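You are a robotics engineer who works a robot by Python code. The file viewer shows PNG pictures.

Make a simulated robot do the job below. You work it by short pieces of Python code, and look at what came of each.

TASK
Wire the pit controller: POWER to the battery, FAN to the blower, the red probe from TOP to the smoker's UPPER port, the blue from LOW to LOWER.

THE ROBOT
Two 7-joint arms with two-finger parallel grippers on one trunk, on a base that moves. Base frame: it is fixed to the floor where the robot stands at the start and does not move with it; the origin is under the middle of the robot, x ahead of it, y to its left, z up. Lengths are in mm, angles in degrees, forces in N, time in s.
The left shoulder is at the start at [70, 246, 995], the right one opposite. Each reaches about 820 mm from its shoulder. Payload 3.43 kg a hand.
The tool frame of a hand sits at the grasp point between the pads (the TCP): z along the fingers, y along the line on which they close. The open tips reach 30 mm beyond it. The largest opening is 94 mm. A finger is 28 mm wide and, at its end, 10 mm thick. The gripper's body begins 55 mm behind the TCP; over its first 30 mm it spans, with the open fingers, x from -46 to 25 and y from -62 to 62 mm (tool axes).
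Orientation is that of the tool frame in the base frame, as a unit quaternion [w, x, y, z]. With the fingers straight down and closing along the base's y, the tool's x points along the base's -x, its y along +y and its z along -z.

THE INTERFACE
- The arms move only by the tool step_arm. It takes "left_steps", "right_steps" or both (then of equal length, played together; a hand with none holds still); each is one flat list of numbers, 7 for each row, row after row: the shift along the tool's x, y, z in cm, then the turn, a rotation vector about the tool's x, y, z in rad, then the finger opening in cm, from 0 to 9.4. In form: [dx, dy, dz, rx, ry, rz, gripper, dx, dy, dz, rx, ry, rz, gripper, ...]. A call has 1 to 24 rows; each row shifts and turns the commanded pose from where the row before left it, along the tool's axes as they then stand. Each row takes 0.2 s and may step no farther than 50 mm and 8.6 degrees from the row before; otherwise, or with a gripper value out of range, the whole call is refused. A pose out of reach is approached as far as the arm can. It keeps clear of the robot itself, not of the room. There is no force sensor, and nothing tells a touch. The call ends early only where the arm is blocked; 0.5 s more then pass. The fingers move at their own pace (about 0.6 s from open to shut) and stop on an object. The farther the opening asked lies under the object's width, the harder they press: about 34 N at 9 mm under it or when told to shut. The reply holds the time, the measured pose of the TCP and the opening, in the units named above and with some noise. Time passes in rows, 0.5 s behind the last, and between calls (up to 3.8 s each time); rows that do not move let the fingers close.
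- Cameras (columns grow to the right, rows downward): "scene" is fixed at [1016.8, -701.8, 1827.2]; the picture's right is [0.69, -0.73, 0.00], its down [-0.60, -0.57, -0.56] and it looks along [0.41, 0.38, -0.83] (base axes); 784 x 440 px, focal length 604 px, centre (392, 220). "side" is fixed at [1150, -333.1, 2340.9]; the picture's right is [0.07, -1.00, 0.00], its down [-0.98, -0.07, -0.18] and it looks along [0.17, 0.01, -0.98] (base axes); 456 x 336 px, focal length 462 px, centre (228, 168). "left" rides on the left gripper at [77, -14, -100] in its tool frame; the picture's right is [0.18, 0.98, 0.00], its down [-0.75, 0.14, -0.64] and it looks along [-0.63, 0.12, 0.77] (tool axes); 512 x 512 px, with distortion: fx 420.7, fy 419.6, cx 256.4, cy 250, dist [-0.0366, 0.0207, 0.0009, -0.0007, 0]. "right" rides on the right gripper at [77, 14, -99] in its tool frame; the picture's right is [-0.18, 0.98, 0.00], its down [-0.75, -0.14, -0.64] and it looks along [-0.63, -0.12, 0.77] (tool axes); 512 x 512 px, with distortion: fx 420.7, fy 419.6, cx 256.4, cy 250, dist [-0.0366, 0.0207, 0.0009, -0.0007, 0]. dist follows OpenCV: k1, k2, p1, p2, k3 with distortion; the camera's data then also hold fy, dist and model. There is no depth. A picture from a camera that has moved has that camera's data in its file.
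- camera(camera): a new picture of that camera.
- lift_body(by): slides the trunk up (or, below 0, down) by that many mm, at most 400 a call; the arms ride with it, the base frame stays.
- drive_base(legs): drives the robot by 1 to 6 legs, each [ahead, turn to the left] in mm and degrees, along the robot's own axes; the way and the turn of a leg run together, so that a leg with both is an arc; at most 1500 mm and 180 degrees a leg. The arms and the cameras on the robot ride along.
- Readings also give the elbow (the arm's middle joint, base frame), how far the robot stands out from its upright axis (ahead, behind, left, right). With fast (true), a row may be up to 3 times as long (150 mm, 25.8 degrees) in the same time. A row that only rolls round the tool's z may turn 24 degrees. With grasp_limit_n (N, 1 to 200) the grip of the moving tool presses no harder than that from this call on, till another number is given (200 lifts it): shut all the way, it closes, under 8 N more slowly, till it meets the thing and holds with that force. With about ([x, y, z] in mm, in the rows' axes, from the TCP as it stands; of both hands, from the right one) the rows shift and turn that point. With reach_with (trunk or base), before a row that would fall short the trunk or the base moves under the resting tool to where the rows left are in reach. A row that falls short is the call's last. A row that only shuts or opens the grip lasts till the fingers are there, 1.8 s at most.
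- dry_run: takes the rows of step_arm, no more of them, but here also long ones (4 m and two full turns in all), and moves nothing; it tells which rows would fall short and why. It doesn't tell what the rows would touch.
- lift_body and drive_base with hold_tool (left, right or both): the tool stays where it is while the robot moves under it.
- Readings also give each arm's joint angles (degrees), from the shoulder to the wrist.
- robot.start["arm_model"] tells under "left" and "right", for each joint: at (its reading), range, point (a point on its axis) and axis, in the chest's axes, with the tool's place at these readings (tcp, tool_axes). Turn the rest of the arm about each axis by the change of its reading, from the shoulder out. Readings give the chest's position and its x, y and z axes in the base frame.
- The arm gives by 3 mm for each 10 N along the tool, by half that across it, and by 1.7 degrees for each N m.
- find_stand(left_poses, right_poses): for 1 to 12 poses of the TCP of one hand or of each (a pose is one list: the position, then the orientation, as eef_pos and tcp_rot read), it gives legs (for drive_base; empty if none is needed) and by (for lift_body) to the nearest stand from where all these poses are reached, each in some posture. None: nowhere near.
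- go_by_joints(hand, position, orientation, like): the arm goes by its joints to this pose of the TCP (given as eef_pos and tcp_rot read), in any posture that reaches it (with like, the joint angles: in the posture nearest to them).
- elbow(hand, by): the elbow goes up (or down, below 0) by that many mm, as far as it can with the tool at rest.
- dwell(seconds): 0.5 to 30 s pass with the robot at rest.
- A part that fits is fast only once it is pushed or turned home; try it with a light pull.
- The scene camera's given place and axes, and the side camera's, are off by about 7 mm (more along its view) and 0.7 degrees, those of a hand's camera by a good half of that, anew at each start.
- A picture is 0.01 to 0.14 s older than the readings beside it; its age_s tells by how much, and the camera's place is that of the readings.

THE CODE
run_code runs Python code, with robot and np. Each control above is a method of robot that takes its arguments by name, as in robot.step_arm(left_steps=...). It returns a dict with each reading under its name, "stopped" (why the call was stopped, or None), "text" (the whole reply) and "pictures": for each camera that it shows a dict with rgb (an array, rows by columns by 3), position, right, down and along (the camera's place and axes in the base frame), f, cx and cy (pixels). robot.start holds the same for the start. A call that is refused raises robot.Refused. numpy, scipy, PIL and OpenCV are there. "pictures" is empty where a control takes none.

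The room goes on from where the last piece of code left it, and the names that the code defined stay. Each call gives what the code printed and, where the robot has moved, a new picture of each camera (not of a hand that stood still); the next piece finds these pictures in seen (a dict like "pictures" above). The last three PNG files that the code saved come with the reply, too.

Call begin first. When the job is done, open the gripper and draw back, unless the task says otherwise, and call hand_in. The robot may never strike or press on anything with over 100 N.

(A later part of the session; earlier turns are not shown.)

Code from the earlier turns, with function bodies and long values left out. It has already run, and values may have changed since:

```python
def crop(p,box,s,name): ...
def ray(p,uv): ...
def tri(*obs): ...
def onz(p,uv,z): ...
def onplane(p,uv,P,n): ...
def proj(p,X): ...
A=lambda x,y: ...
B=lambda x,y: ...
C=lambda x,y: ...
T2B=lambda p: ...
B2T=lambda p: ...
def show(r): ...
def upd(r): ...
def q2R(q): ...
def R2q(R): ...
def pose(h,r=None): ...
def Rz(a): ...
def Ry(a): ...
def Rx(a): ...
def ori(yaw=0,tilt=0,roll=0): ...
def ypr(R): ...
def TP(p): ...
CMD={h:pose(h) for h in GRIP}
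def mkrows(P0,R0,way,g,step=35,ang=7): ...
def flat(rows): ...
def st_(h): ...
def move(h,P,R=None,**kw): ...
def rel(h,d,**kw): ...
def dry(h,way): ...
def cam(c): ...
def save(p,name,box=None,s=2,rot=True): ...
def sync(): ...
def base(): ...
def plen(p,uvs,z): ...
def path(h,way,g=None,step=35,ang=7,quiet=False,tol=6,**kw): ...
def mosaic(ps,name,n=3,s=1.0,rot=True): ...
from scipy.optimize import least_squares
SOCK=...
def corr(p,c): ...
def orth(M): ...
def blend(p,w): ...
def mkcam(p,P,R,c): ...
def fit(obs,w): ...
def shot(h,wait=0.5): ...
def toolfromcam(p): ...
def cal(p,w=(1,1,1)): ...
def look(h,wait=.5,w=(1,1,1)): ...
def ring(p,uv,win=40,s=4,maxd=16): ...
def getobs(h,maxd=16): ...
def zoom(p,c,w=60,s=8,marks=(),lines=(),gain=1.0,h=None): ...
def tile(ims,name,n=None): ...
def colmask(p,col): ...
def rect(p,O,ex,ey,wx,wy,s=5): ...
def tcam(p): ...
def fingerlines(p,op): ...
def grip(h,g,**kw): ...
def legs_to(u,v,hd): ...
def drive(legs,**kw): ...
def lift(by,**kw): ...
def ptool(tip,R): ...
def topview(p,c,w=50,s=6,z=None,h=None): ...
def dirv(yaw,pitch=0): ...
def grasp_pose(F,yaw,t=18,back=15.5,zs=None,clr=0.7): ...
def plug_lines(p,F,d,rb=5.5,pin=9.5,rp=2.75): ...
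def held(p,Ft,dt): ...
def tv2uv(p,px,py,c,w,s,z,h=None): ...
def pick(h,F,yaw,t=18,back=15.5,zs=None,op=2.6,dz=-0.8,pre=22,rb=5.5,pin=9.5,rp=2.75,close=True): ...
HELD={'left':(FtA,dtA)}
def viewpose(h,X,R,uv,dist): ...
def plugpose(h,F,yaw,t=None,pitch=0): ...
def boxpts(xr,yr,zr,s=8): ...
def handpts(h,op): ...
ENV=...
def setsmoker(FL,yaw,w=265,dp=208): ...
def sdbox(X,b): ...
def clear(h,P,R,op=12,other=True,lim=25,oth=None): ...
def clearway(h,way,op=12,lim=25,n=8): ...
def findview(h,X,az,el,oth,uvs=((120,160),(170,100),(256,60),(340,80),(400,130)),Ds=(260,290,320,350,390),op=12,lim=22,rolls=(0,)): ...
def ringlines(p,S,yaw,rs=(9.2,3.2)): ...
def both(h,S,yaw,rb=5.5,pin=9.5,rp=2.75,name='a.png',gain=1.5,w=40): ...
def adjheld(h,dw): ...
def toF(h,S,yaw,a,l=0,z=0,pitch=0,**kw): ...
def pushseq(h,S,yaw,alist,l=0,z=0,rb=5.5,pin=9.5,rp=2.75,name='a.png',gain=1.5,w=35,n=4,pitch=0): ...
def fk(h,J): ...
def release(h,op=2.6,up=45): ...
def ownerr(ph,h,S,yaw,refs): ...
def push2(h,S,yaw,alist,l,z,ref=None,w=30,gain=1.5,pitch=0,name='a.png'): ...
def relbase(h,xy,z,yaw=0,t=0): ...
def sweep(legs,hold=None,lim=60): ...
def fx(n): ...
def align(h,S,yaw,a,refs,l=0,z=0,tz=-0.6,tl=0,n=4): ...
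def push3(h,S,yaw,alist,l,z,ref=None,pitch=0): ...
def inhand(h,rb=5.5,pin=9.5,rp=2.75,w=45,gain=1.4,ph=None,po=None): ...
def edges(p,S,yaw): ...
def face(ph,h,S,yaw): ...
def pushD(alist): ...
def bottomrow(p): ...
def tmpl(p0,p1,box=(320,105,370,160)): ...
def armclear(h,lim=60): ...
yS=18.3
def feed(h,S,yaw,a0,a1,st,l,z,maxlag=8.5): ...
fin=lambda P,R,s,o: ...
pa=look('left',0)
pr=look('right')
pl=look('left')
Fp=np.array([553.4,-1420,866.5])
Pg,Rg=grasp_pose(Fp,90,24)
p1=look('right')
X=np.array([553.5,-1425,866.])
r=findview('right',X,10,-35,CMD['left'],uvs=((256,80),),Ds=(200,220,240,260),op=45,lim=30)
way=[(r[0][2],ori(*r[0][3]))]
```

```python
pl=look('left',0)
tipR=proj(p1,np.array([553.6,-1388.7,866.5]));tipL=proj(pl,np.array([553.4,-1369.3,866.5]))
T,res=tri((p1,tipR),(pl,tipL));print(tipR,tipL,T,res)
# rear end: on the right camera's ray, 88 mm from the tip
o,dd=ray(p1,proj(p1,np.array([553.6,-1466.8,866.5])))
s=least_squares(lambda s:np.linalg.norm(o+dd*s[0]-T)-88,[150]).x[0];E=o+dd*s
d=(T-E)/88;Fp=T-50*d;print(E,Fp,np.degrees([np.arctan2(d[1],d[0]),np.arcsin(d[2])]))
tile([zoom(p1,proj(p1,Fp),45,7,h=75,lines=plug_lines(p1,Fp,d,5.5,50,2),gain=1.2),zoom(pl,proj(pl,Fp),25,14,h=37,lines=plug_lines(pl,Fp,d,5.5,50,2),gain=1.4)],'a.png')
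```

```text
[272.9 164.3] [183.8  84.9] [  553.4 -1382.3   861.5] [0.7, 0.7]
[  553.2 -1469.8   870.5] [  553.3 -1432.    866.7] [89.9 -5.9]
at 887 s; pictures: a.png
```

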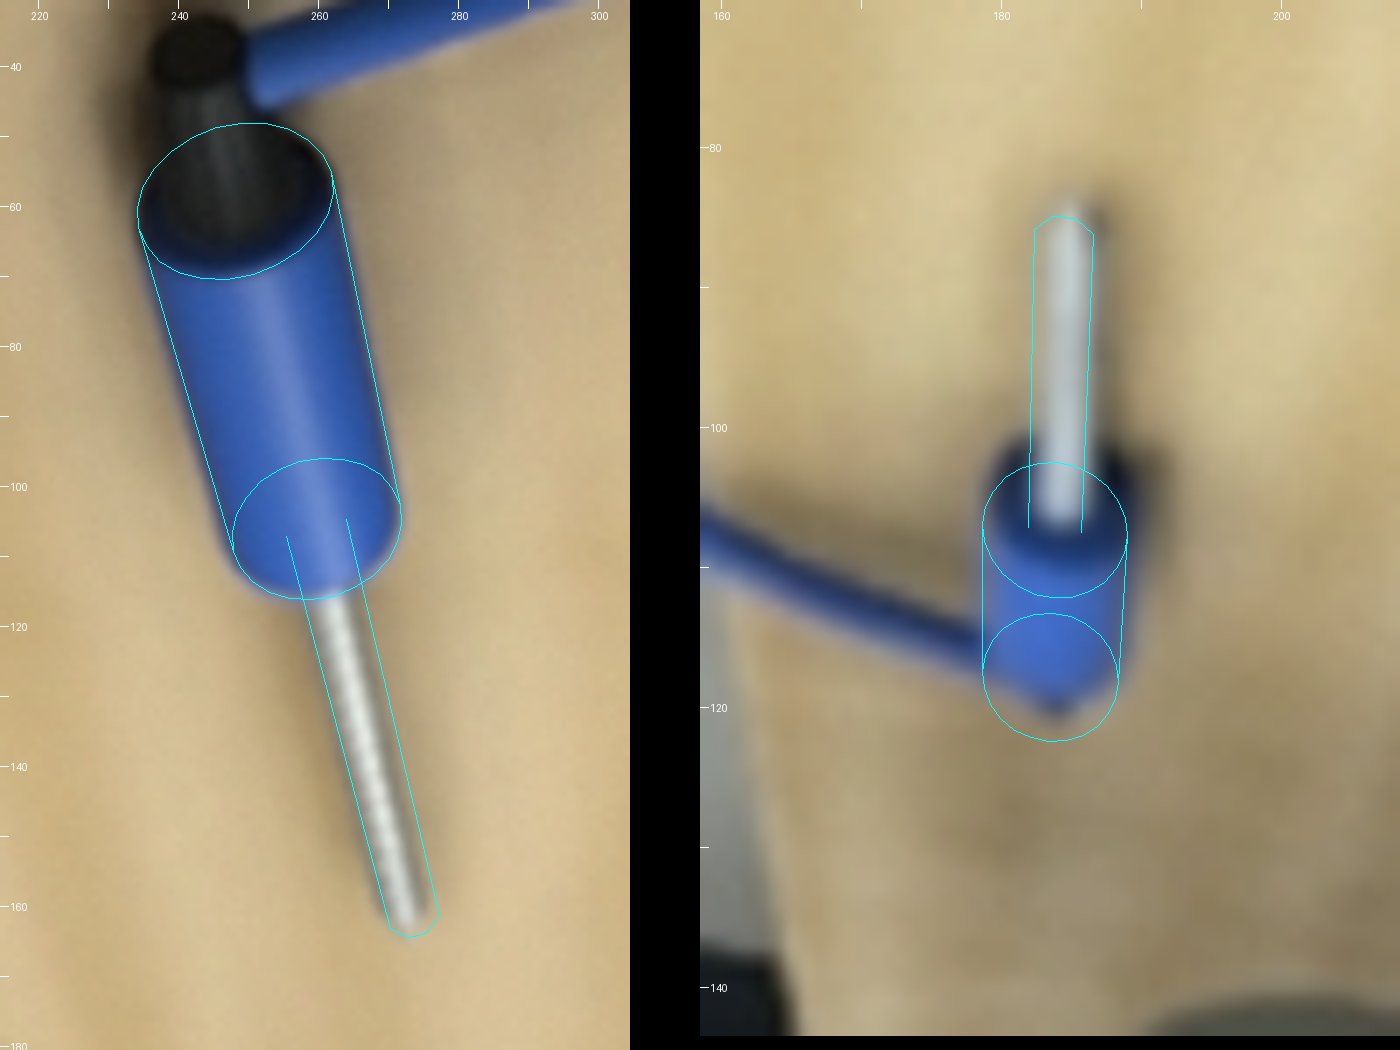

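```python
Fp=np.array([553.3,-1432.3,866.6])
Ft,dt=pick('right',Fp,90,t=20,op=2.4,back=16,rb=5.5,pin=50,rp=2)
t=np.radians(25);HELD['right']=(Ft,np.array([-np.cos(t),0,np.sin(t)]))
p=look('right',0)
tile([zoom(p,(256,190),60,5,h=80,lines=plug_lines(p,*held(p,*HELD['right']),5.5,50,2),gain=1.3)],'b.png')
```

```text
pre err [-1.6  1.   2.3]
at grasp [ 0.2 -0.3 -0.6] [90.  20.1  0. ]
Ft [-15.5   0.2  34.9]
right opening 10.4 None
right P [  553.2 -1458.4   924.4] ypr [90.1 20.2  0.1] err [-1.3  0.9  2.1] open 10.4 J [109.2, 59.2, 50.3, 121.6, -64.9, -56.8, -22.7] chest 1206.9 t 892.0 stopped None
at 893 s; pictures: scene, right, side, a.png, b.png
```

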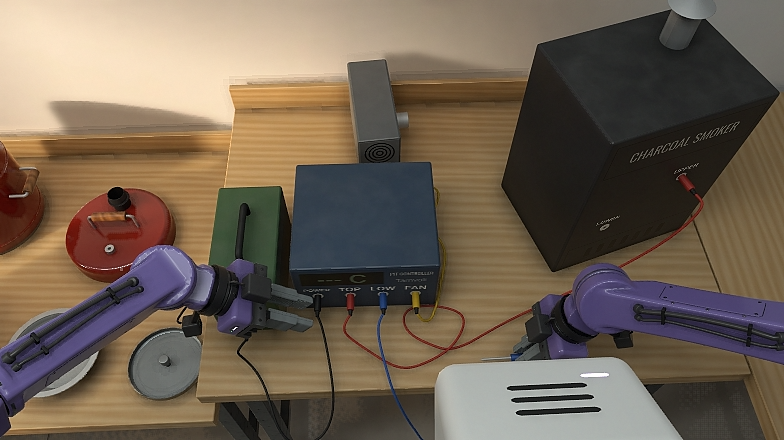

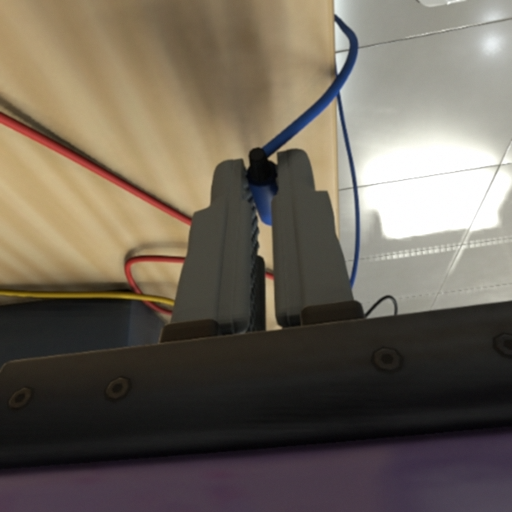

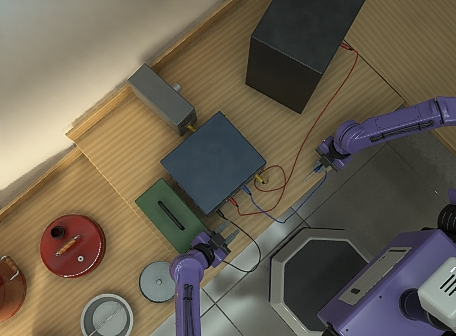

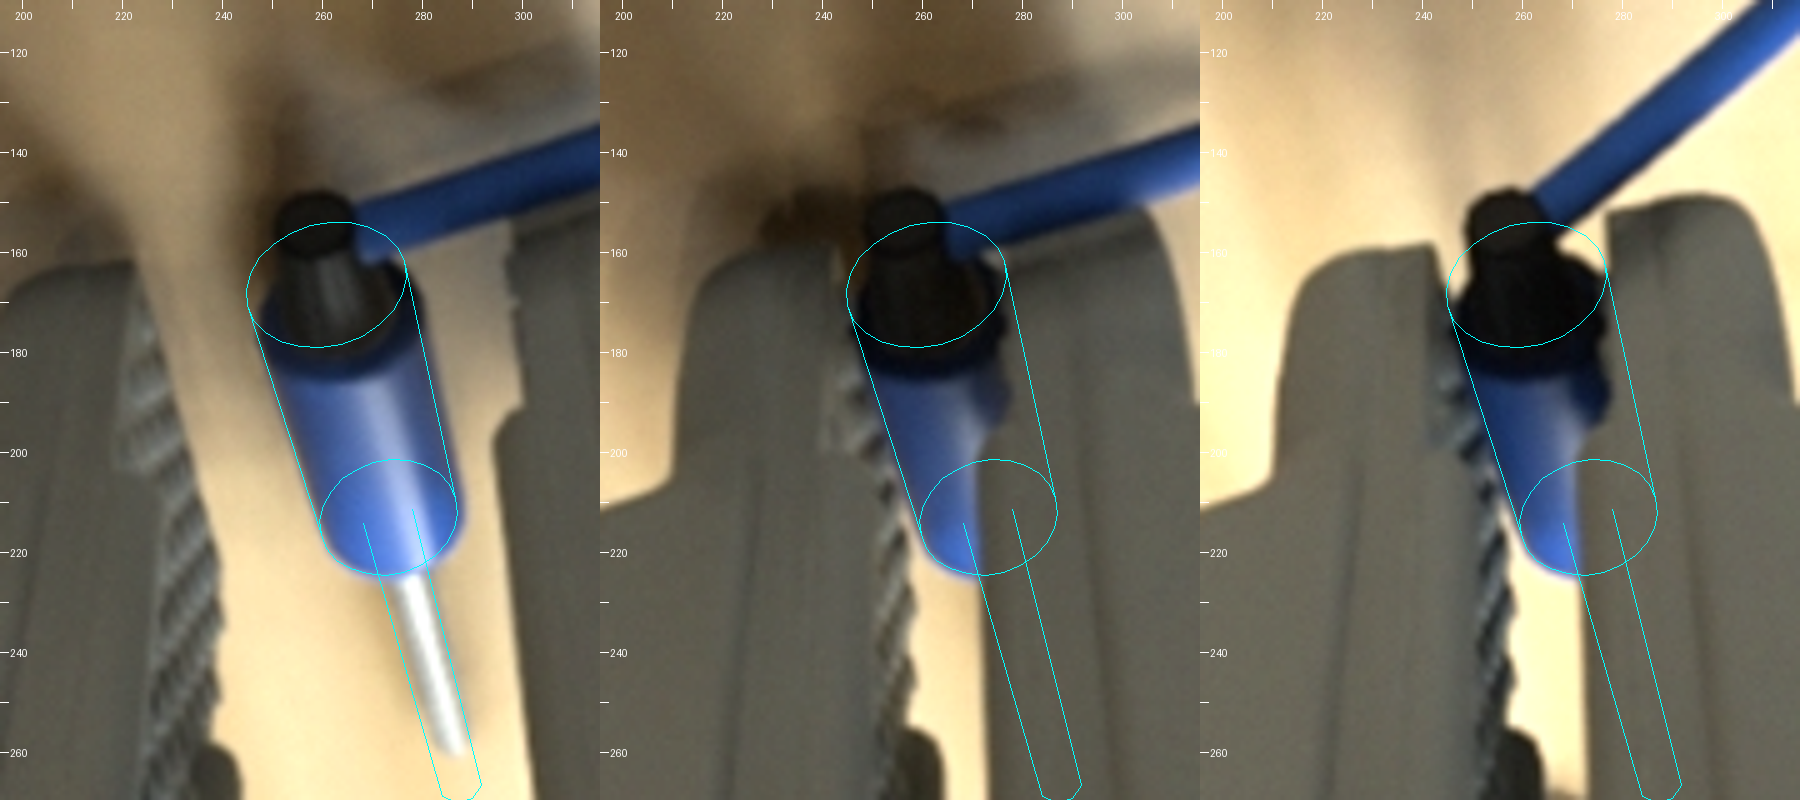

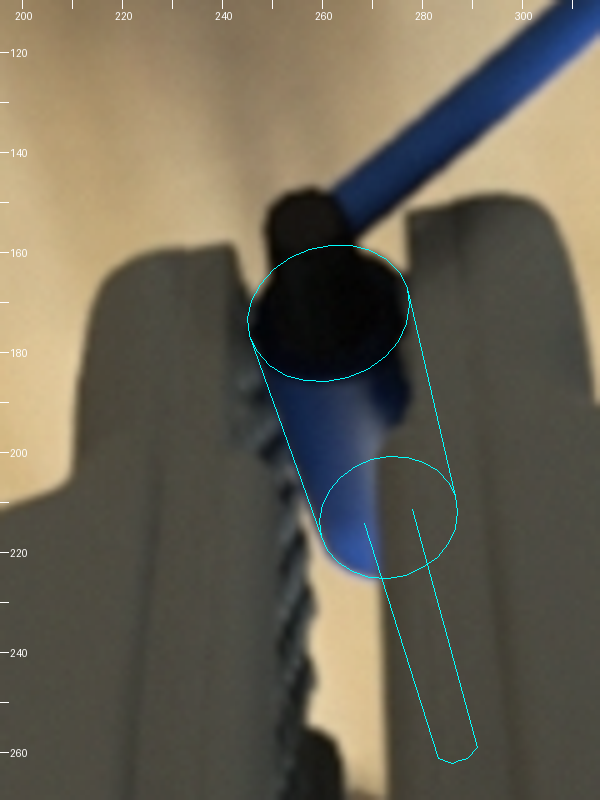

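```python
from scipy.ndimage import distance_transform_edt,map_coordinates,gaussian_filter
sc=fx('scene');sd=fx('side')
def redness(p):
    a=p['rgb'].astype(float);return (a[...,0]-a[...,1])/(a[...,0]+25)
Rs,Rd=redness(sc),gaussian_filter(redness(sd),0.6)
RED=[]
for x in(638,646,654,662,670,678,686,692,698):
    ys=np.arange(200,262);w=np.clip(Rs[ys,x]-0.4,0,None)
    if w.sum()==0: continue
    y0=ys[w.argmax()];m=np.abs(ys-y0)<4;y=(ys*w*m).sum()/(w*m).sum()
    o,dd=ray(sc,(x,y));zs=np.arange(862,1075,1.);X=o+dd*((zs-o[2])/dd[2])[:,None]
    q=proj(sd,X);v=map_coordinates(Rd,[q[:,1],q[:,0]],order=1);k=v.argmax();RED.append(X[k])
    print(x,round(y,1),X[k],round(v[k],2),'rel LOWER (ahead,left,up)',Rz(yS).T@(X[k]-SOCK['LOWER']))
```

```text
638 256.6 [  689.  -1649.9   968. ] 0.27 rel LOWER (ahead,left,up) [-64.9 -26.1 -12.5]
646 252.2 [  692.3 -1661.3   976. ] 0.25 rel LOWER (ahead,left,up) [-65.3 -37.9  -4.5]
654 247.7 [  695.  -1672.1   985. ] 0.3 rel LOWER (ahead,left,up) [-66.1 -49.    4.5]
662 242.2 [  696.6 -1680.4   999. ] 0.27 rel LOWER (ahead,left,up) [-67.3 -57.4  18.5]
670 236.4 [  700.7 -1690.8  1009. ] 0.29 rel LOWER (ahead,left,up) [-66.6 -68.6  28.5]
678 230.1 [  702.9 -1698.5  1024. ] 0.28 rel LOWER (ahead,left,up) [-66.9 -76.5  43.5]
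686 224.2 [  796. -1796.   892.] 0.4 rel LOWER (ahead,left,up) [  -9.1 -198.4  -88.5]
692 218.1 [  784.5 -1787.5   930. ] 0.37 rel LOWER (ahead,left,up) [ -17.3 -186.6  -50.5]
698 211.4 [  750.  -1754.9  1004. ] 0.3 rel LOWER (ahead,left,up) [ -39.9 -144.8   23.5]
at 893 s; pictures: none, as the robot has not moved
```

```python
S=SOCK['LOWER'];Pp,Rp=plugpose('right',S-dirv(yS)*80+[0,0,25],yS)
way=[(np.array([560,-1490,1000.]),ori(75,22)),(np.array([590,-1590,1040.]),ori(35,25)),(Pp,Rp)]
print(Pp,clearway('right',way,op=10,lim=35));dry('right',way)
path('right',way,step=16);armclear('right')
print('at home',clear('right',*plugpose('right',S,yS),lim=30))
for az,el in((-65,-10),(-58,-10),(-60,-18),(-60,-3),(-52,-8)):
    print(az,el,findview('left',S-dirv(yS)*25,az,el,plugpose('right',S-dirv(yS)*62,yS),uvs=((392,160),(340,100),(256,60),(170,80),(120,130)),Ds=(230,260,290,320,350),op=26)[:3])
```

```text
[  639.1 -1639.   1030.5] {}
every row is in reach
right P [  637.8 -1639.   1033.9] ypr [18.3 24.9 -0. ] err [-1.3 -0.   3.4] open 10.4 J [128.5, 83.3, 49.6, 118.0, -73.9, -73.4, 37.1] chest 1207.4 t 896.8 stopped None
right elbow [  265.6 -1819.2  1225.2] {}
at home {'finger-smoker': 3.5, 'body-smoker': 10.4}
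-65 -10 [(260, (392, 160), array([  628.5, -1498.5,  1032.3]), (np.float64(-88.1), np.float64(55.2), 0)), (260, (340, 100), array([  645. , -1493. ,  1046.4]), (np.float64(-79.8), np.float64(62.0), 0)), (260, (256, 60), array([  666.3, -1482.6,  1052.6]), (np.float64(-68.2), np.float64(65.1), 0))]
-58 -10 [(230, (170, 80), array([  683.5, -1502.6,  1038.7]), (np.float64(-50.9), np.float64(60.8), 0)), (230, (120, 130), array([  691.9, -1495.1,  1023.7]), (np.float64(-45.4), np.float64(53.5), 0)), (260, (392, 160), array([  615.2, -1510.3,  1032.3]), (np.float64(-81.1), np.float64(55.2), 0))]
-60 -18 [(260, (170, 80), array([  678.2, -1484.2,  1062.5]), (np.float64(-52.6), np.float64(52.7), 0)), (260, (120, 130), array([  685.7, -1475. ,  1047.2]), (np.float64(-46.9), np.float64(45.3), 0)), (290, (392, 160), array([  607.2, -1489.7,  1058.8]), (np.float64(-84.0), np.float64(46.4), 0))]
-60 -3 [(230, (392, 160), array([  632.5, -1527.5,  1014.8]), (np.float64(-82.8), np.float64(62.8), 0)), (230, (256, 60), array([  666.6, -1506.8,  1033.4]), (np.float64(-63.2), np.float64(72.1), 0)), (230, (170, 80), array([  683.7, -1496.3,  1025.1]), (np.float64(-53.0), np.float64(67.9), 0))]
-52 -8 [(230, (170, 80), array([  670.8, -1505.5,  1034.9]), (np.float64(-44.9), np.float64(62.8), 0)), (230, (120, 130), array([  678.7, -1497.5,  1020. ]), (np.float64(-39.5), np.float64(55.6), 0)), (290, (392, 160), array([  586.1, -1496.7,  1032. ]), (np.float64(-75.0), np.float64(57.3), 0))]
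at 897 s; pictures: scene, right, side
```

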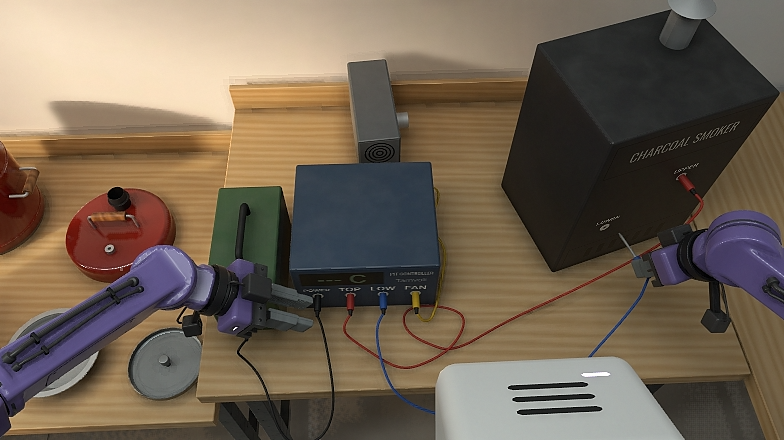

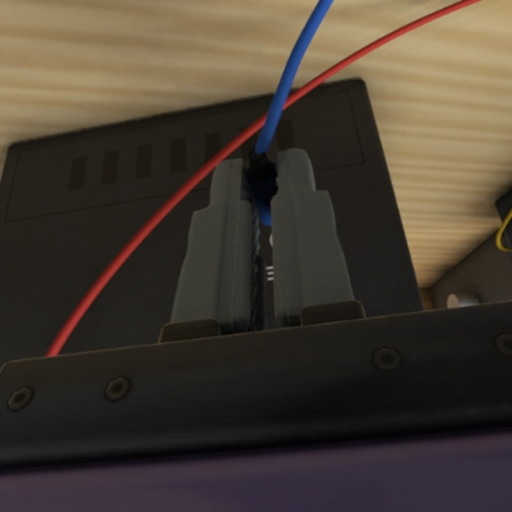

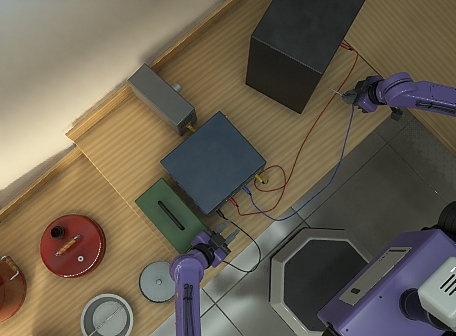

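```python
way=[(np.array([580,-1120,1100.]),ori(-80,50)),(np.array([600,-1380,1100.]),ori(-78,58)),(np.array([640,-1485,1048.]),ori(-79.8,62))]
print(clearway('left',way,op=26,lim=30));dry('left',way)
path('left',way[:2],step=28);armclear('left')
path('left',way[2:],step=20);armclear('left')
toF('right',S,yS,-62,0,-1,step=6)
ph,po=both('right',S,yS,5.5,50,2,w=75)
tile([zoom(ph,proj(ph,S),30,12,lines=ringlines(ph,S,yS,(9.2,)),gain=1.4)],'b.png')
```

```text
{}
every row is in reach
left P [  600.  -1380.7  1100.6] ypr [-77.9  57.9  -0.3] err [-0.  -0.7  0.6] open 26.3 J [122.9, 25.3, 55.7, 112.2, -24.7, -8.6, -40.6] chest 1206.9 t 900.1 stopped None
left elbow [ 447.5 -938.7 1342.3] {}
left P [  640.2 -1485.9  1047.4] ypr [-80.   61.7  -0. ] err [ 0.2 -0.9 -0.6] open 26.3 J [103.1, 7.7, 64.1, 87.5, -27.2, -9.0, -45.7] chest 1206.9 t 902.0 stopped None
left elbow [  495.4 -1029.9  1258.5] {}
right P [  654.9 -1632.7  1007.5] ypr [18.3 24.9 -0. ] err [-1.3  0.6  3. ] open 10.4 J [124.9, 78.3, 47.8, 114.4, -76.9, -66.0, 35.9] chest 1206.9 t 903.6 stopped None
F-S (ahead,left,up) [-62.9   0.7   0.6] dir [18.3 -0.1] cmd err [-1.1  0.5  1.7]
at 904 s; pictures: scene, right, left, side, a.png, b.png
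```

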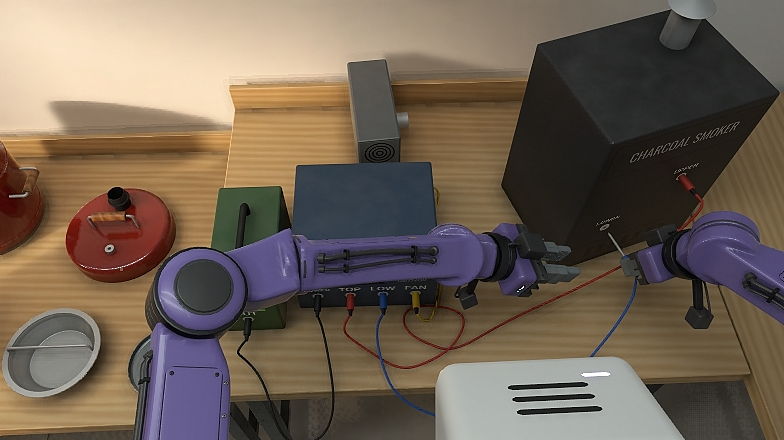

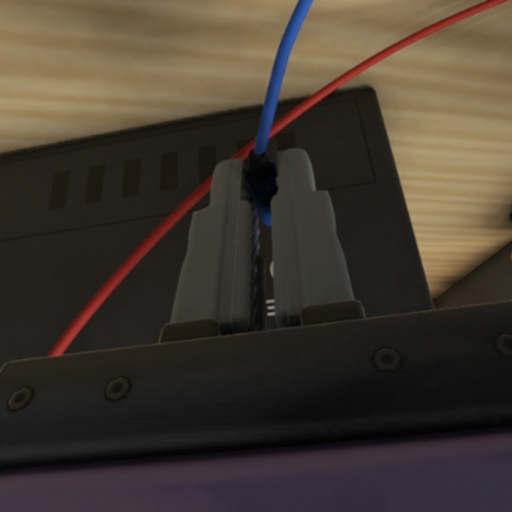

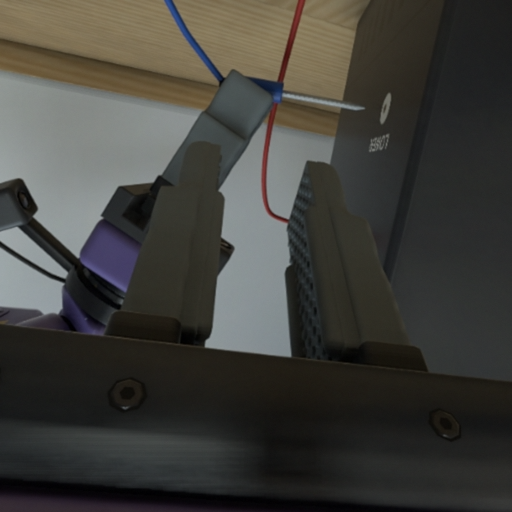

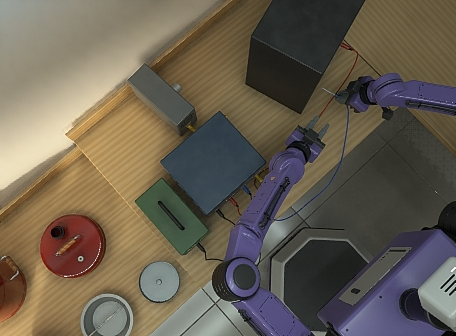

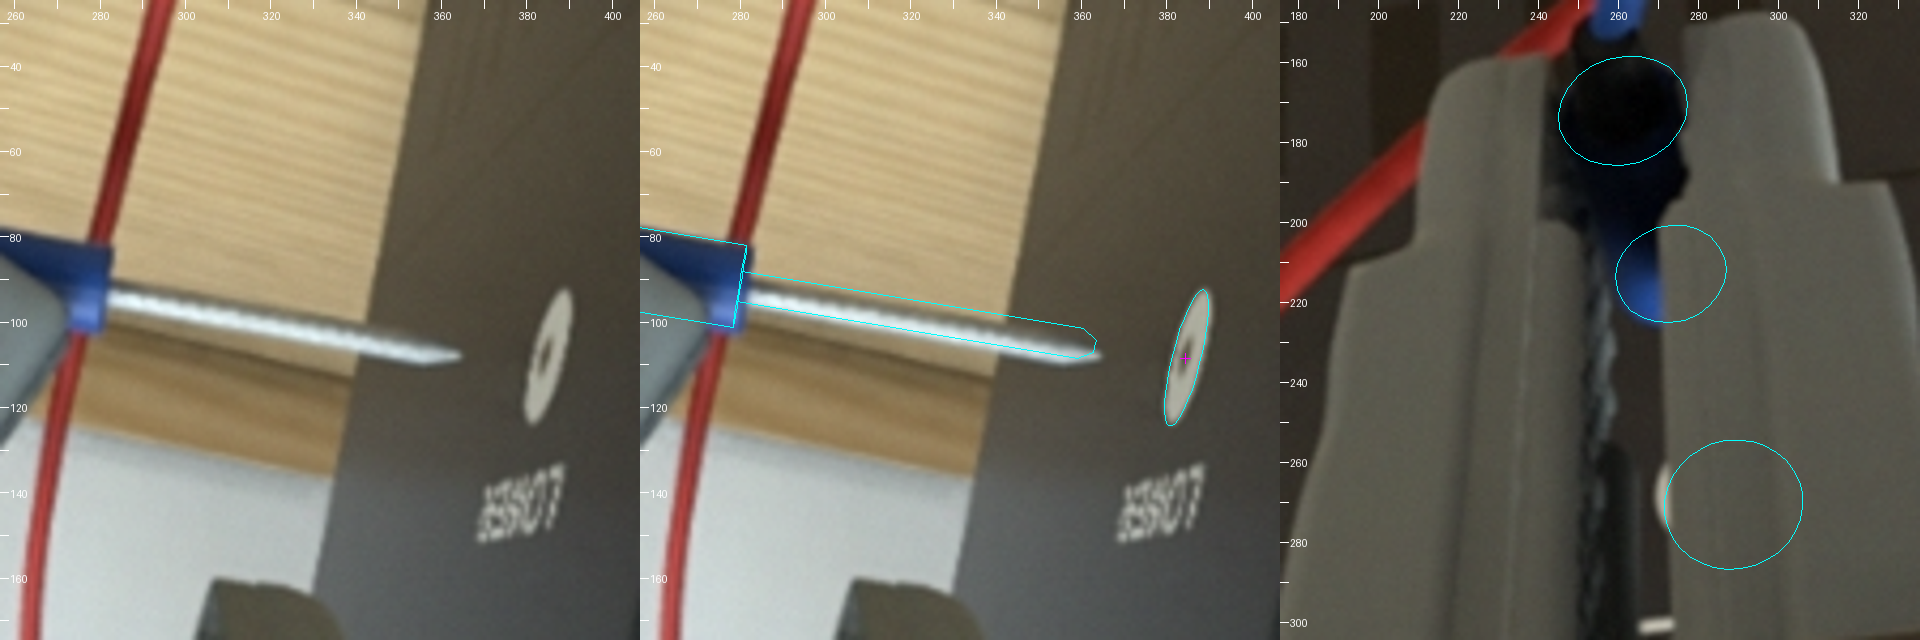

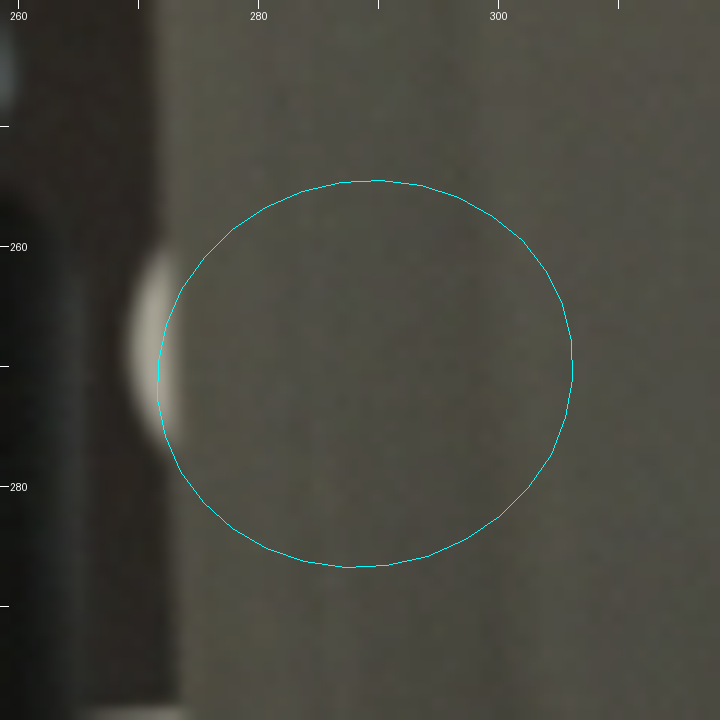

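```python
adjheld('right',dirv(yS)*0.9+[0,0,0.5])
t=np.radians(24.2);HELD['right']=(HELD['right'][0],np.array([-np.cos(t),0,np.sin(t)]))
l,z=-1.6,-1.7
toF('right',S,yS,-52.5,l,z,step=3)
ph,po=both('right',S,yS,5.5,50,2,w=62)
tile([zoom(po,proj(po,S),25,14,gain=1.4),zoom(ph,proj(ph,S),25,14,lines=ringlines(ph,S,yS,(9.2,)),gain=1.4)],'b.png')
```

```text
right P [  664.9 -1630.4  1007.6] ypr [18.2 24.4  0. ] err [-0.3  1.6  3.8] open 10.4 J [124.2, 75.8, 47.8, 112.1, -75.4, -65.0, 35.2] chest 1206.9 t 905.4 stopped None
F-S (ahead,left,up) [-52.8  -0.2   0.1] dir [18.3  0.1] cmd err [-0.7  1.2  1.7]
at 906 s; pictures: scene, right, side, a.png, b.png
```

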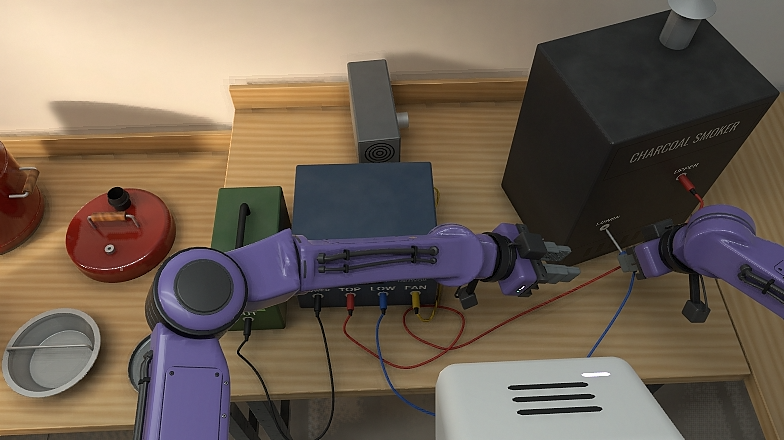

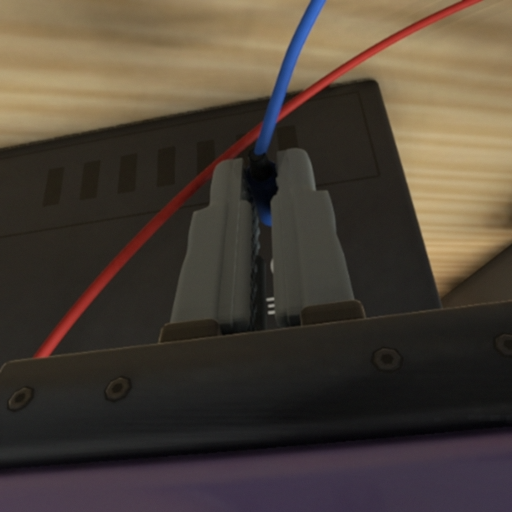

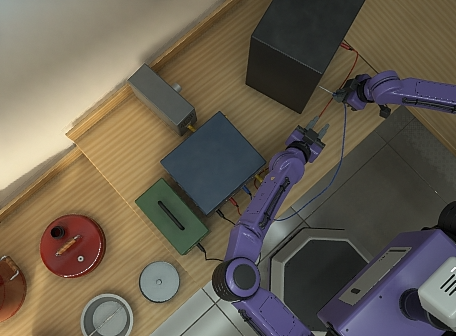

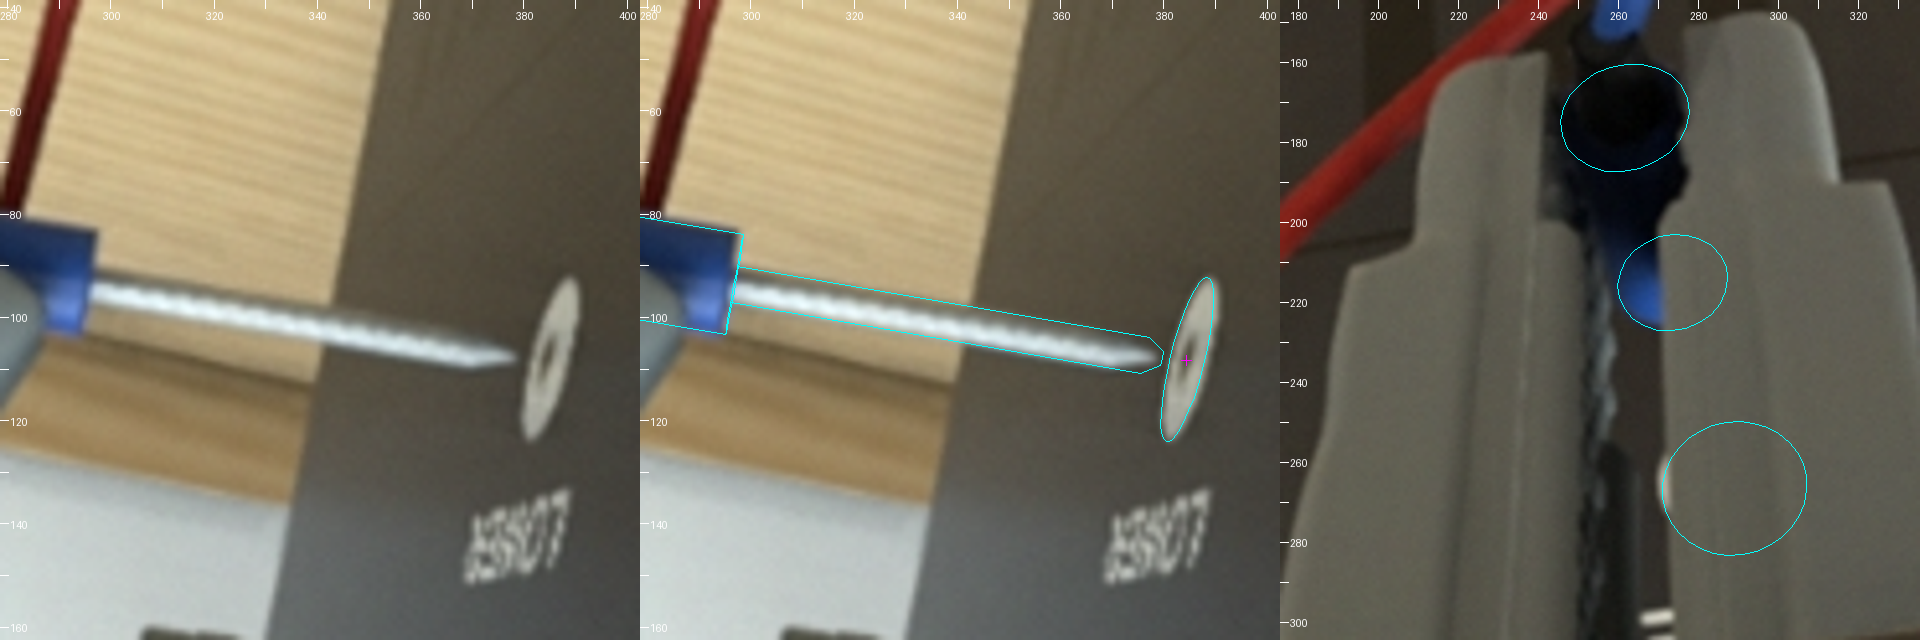

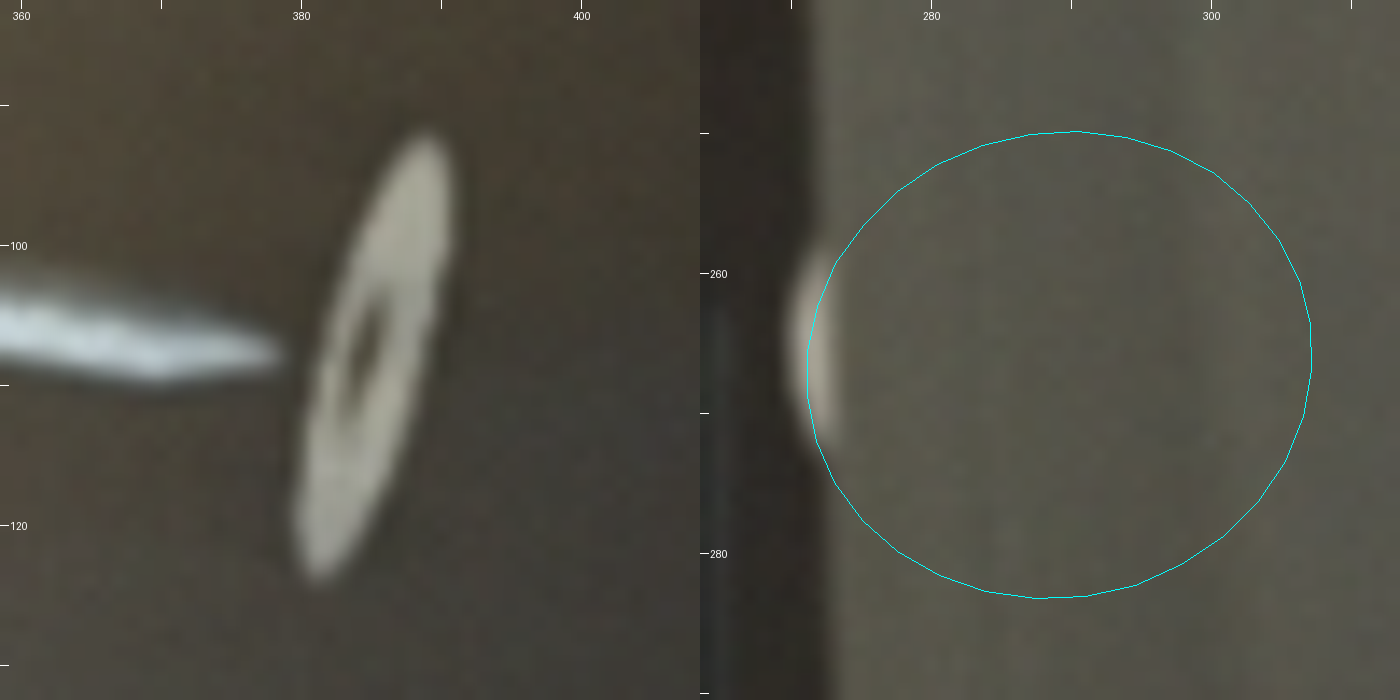

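```python
l,z=-1.7,-2.1
sc0=fx('scene')
ph=push3('right',S,yS,[-49.5,-46,-42,-36,-30],l,z)
ph,po=both('right',S,yS,5.5,50,2,w=50)
```

```text
cmd -49.5 lag [-0.3  2.4  2. ] depth -49.8 ypr [18.3 24.3  0. ] 
cmd -46 lag [-2.3  2.1  3.3] depth -48.3 ypr [18.3 24.3  0. ] 
cmd -42 lag [-1.6  1.7  3.7] depth -43.6 ypr [18.2 24.3  0. ] 
cmd -36 lag [-0.8  1.5  4.6] depth -36.8 ypr [18.2 24.2  0. ] 
cmd -30 lag [-0.9  1.9  2.6] depth -30.9 ypr [18.2 24.3  0. ] 
F-S (ahead,left,up) [-30.5  -0.5  -0.3] dir [18.2  0.1] cmd err [-0.9  1.   1.7]
at 914 s; pictures: scene, right, side, a.png
```

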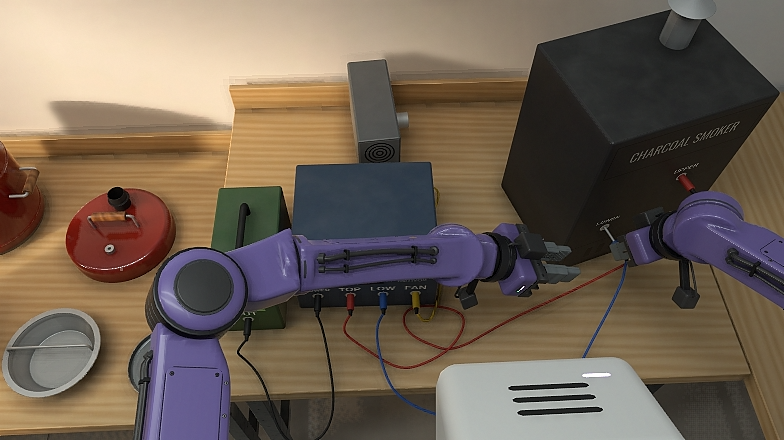

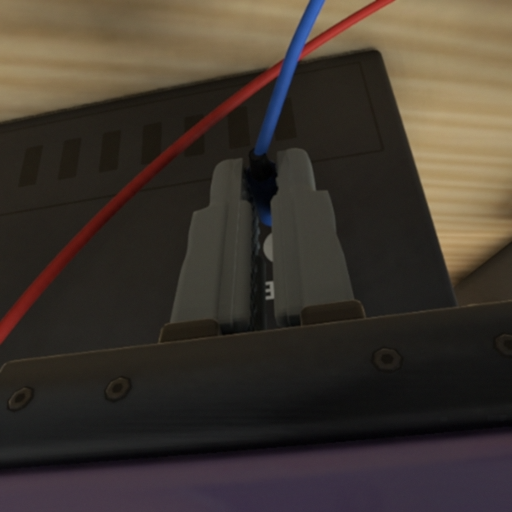

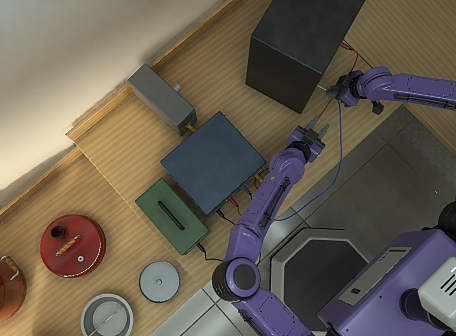

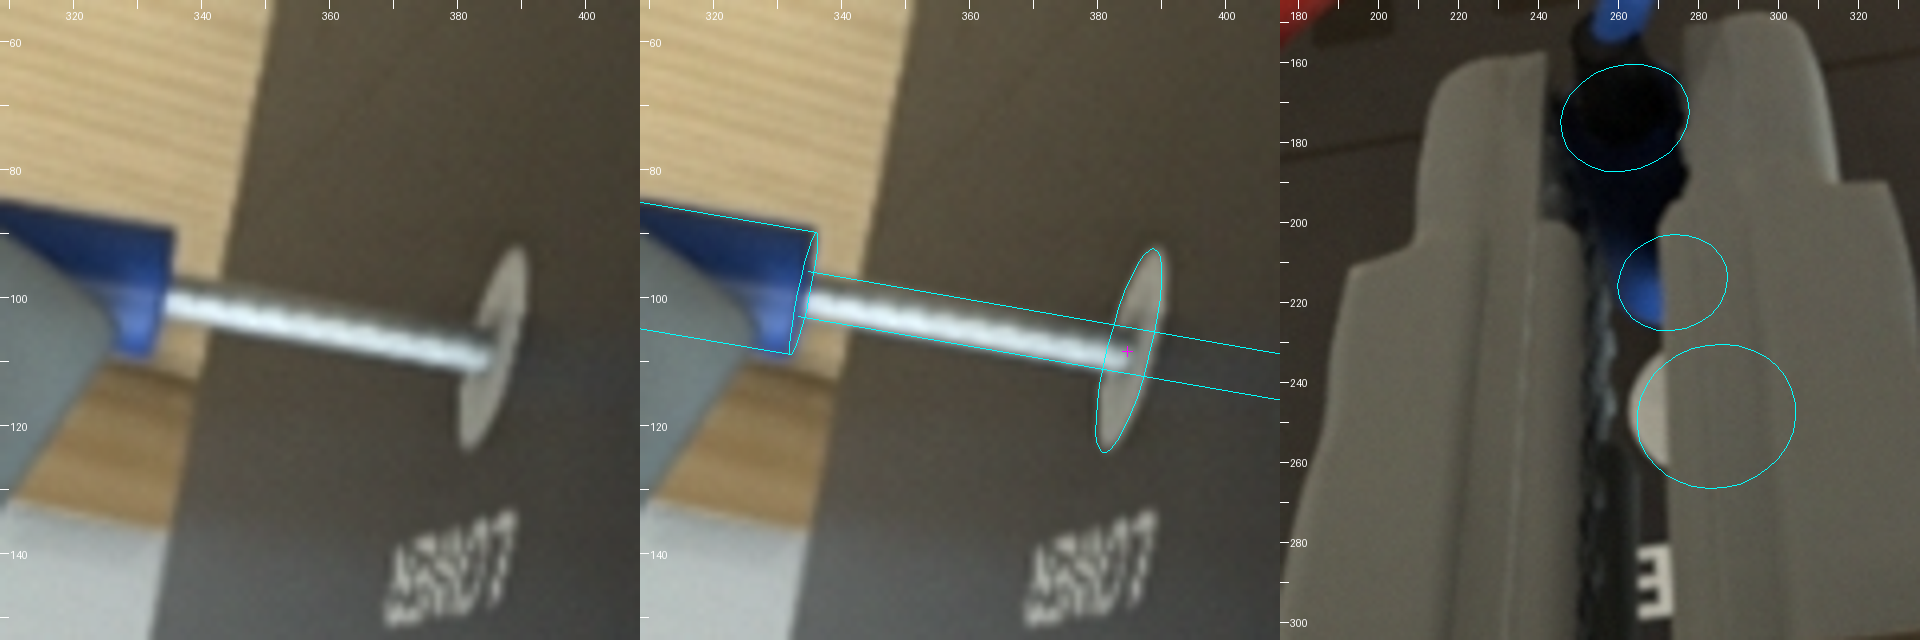

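```python
REF=None;l,z=-1.5,-1.9
a=feed('right',S,yS,-30,2,3.2,l,z,maxlag=9)
print('smoker',tmpl(sc0,fx('scene'),(625,125,700,170)))
ph,po=both('right',S,yS,5.5,50,2,w=32)
```

```text
cmd -26.8 lag [-1.8  1.2  3.4] depth -28.6 ypr [18.1 24.  -0. ] 
cmd -23.6 lag [-2.   1.8  3.5] depth -25.6 ypr [18.1 24.2  0.1] 
cmd -20.400000000000002 lag [-3.   1.3  4.1] depth -23.4 ypr [18.3 24.   0. ] 
cmd -17.200000000000003 lag [-5.   1.6  3.6] depth -22.2 ypr [18.3 24.  -0.1] 
cmd -14.000000000000004 lag [-6.5  0.8  4.2] depth -20.5 ypr [18.4 23.7  0. ] 
cmd -10.800000000000004 lag [-5.4  1.3  3.9] depth -16.2 ypr [18.2 23.8 -0.1] 
cmd -7.600000000000004 lag [-5.4  1.4  4.1] depth -13.0 ypr [18.3 23.7 -0. ] 
cmd -4.400000000000004 lag [-3.8  1.2  3.3] depth -8.2 ypr [18.4 23.8  0. ] 
cmd -1.2000000000000037 lag [-5.5  0.8  2.8] depth -6.7 ypr [18.3 23.8  0. ] 
cmd 1.9999999999999964 lag [-6.1  1.3  3.2] depth -4.1 ypr [18.4 23.7  0. ] 
smoker [ 0.1 -0.1]
F-S (ahead,left,up) [-2.3 -0.6 -0.1] dir [18.4 -0.5] cmd err [-4.1 -0.4  2.1]
at 928 s; pictures: scene, right, side, a.png
```

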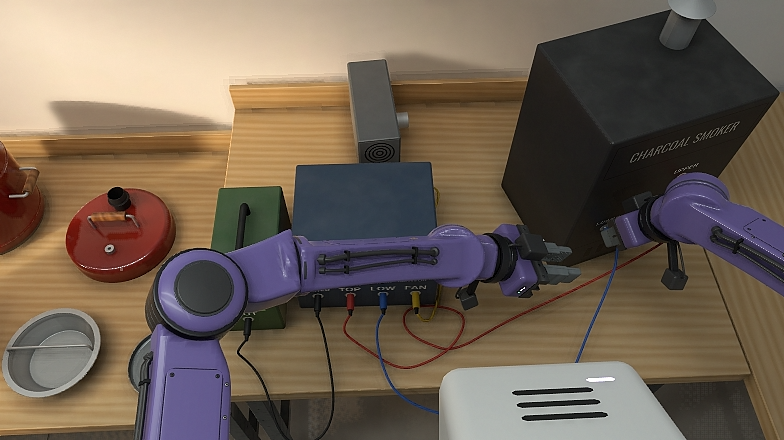

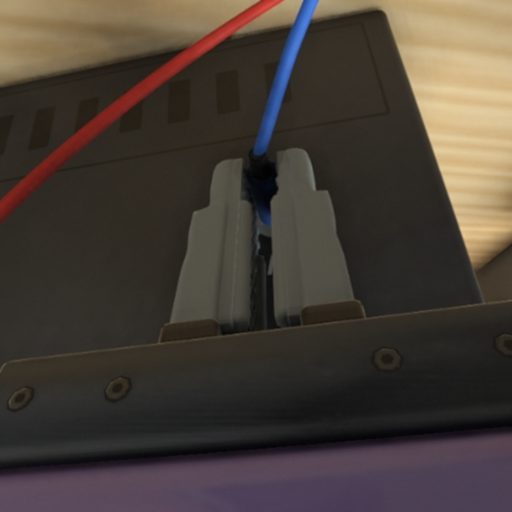

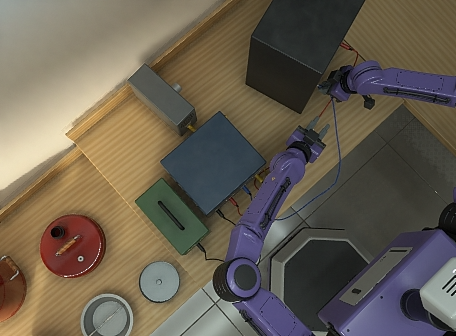

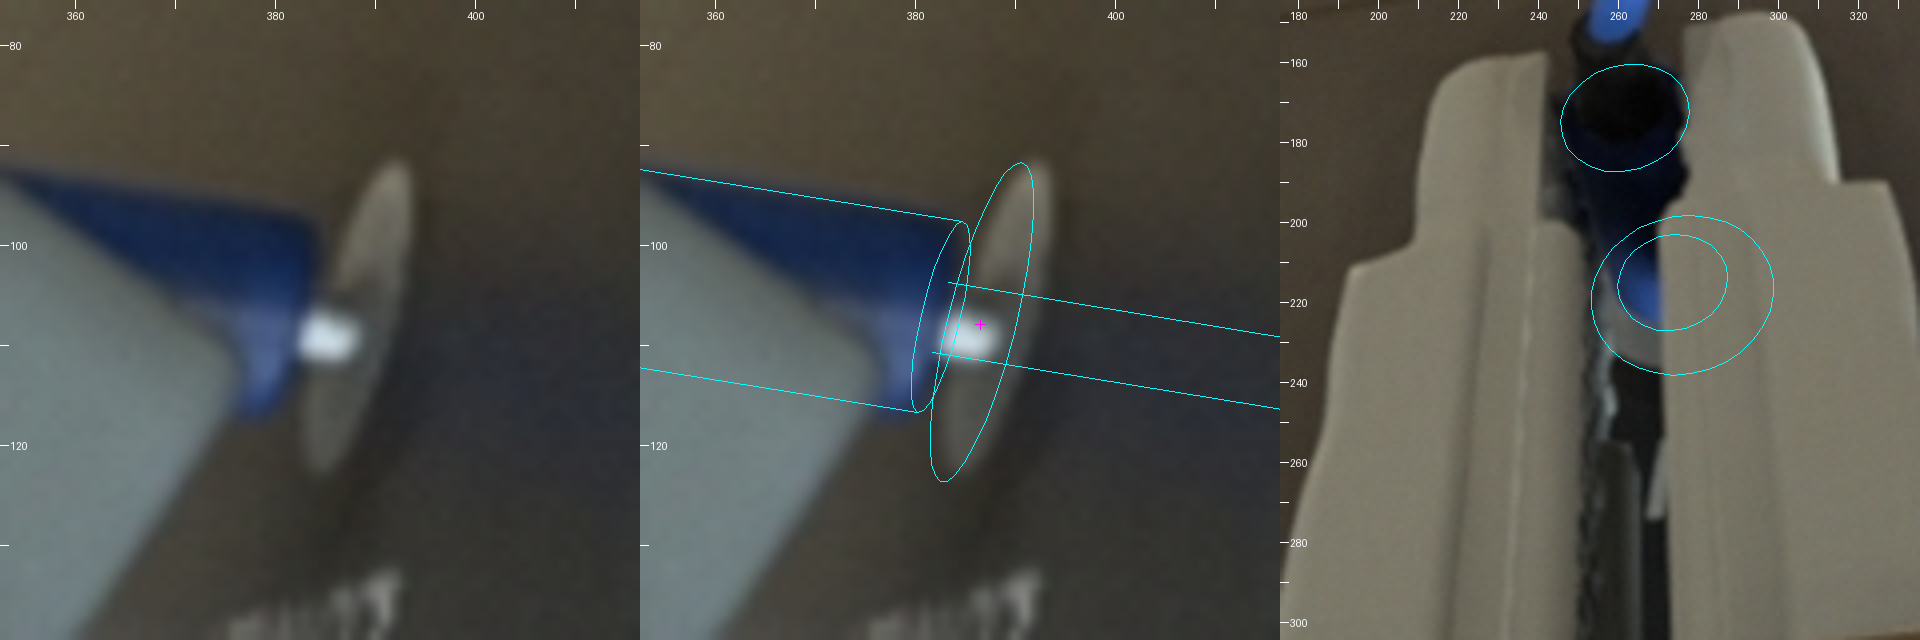

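```python
prev=ph
for a in (4,5.5,7,8.2,9.2):
    ph=push3('right',S,yS,[a],l,z);print('   corner shift px',tmpl(prev,ph,(350,9,410,70)));prev=ph
print('smoker',tmpl(sc0,fx('scene'),(625,125,700,165)))
ph,po=both('right',S,yS,5.5,50,2,w=32)
```

```text
cmd 4 lag [-6.  1.  3.] depth -2.0 ypr [18.3 23.7  0. ] 
   corner shift px [ 0.2 -1.8]
cmd 5.5 lag [-5.1  1.2  2.5] depth 0.4 ypr [18.4 23.6  0. ] 
   corner shift px [ 0.4 -4.2]
cmd 7 lag [-6.6  1.3  3.4] depth 0.4 ypr [18.4 23.6  0.1] 
   corner shift px [0.4 0.4]
cmd 8.2 lag [-7.8  1.3  3.5] depth 0.4 ypr [18.4 23.6  0.1] 
   corner shift px [0.4 1.4]
cmd 9.2 lag [-8.6  0.9  3.7] depth 0.6 ypr [18.3 23.4 -0.1] 
   corner shift px [0.4 1.3]
smoker [ 0.1 -0.1]
F-S (ahead,left,up) [ 3.2 -0.9  0.1] dir [18.2 -0.8] cmd err [-5.6 -1.2  2.4]
at 934 s; pictures: scene, right, side, a.png
```

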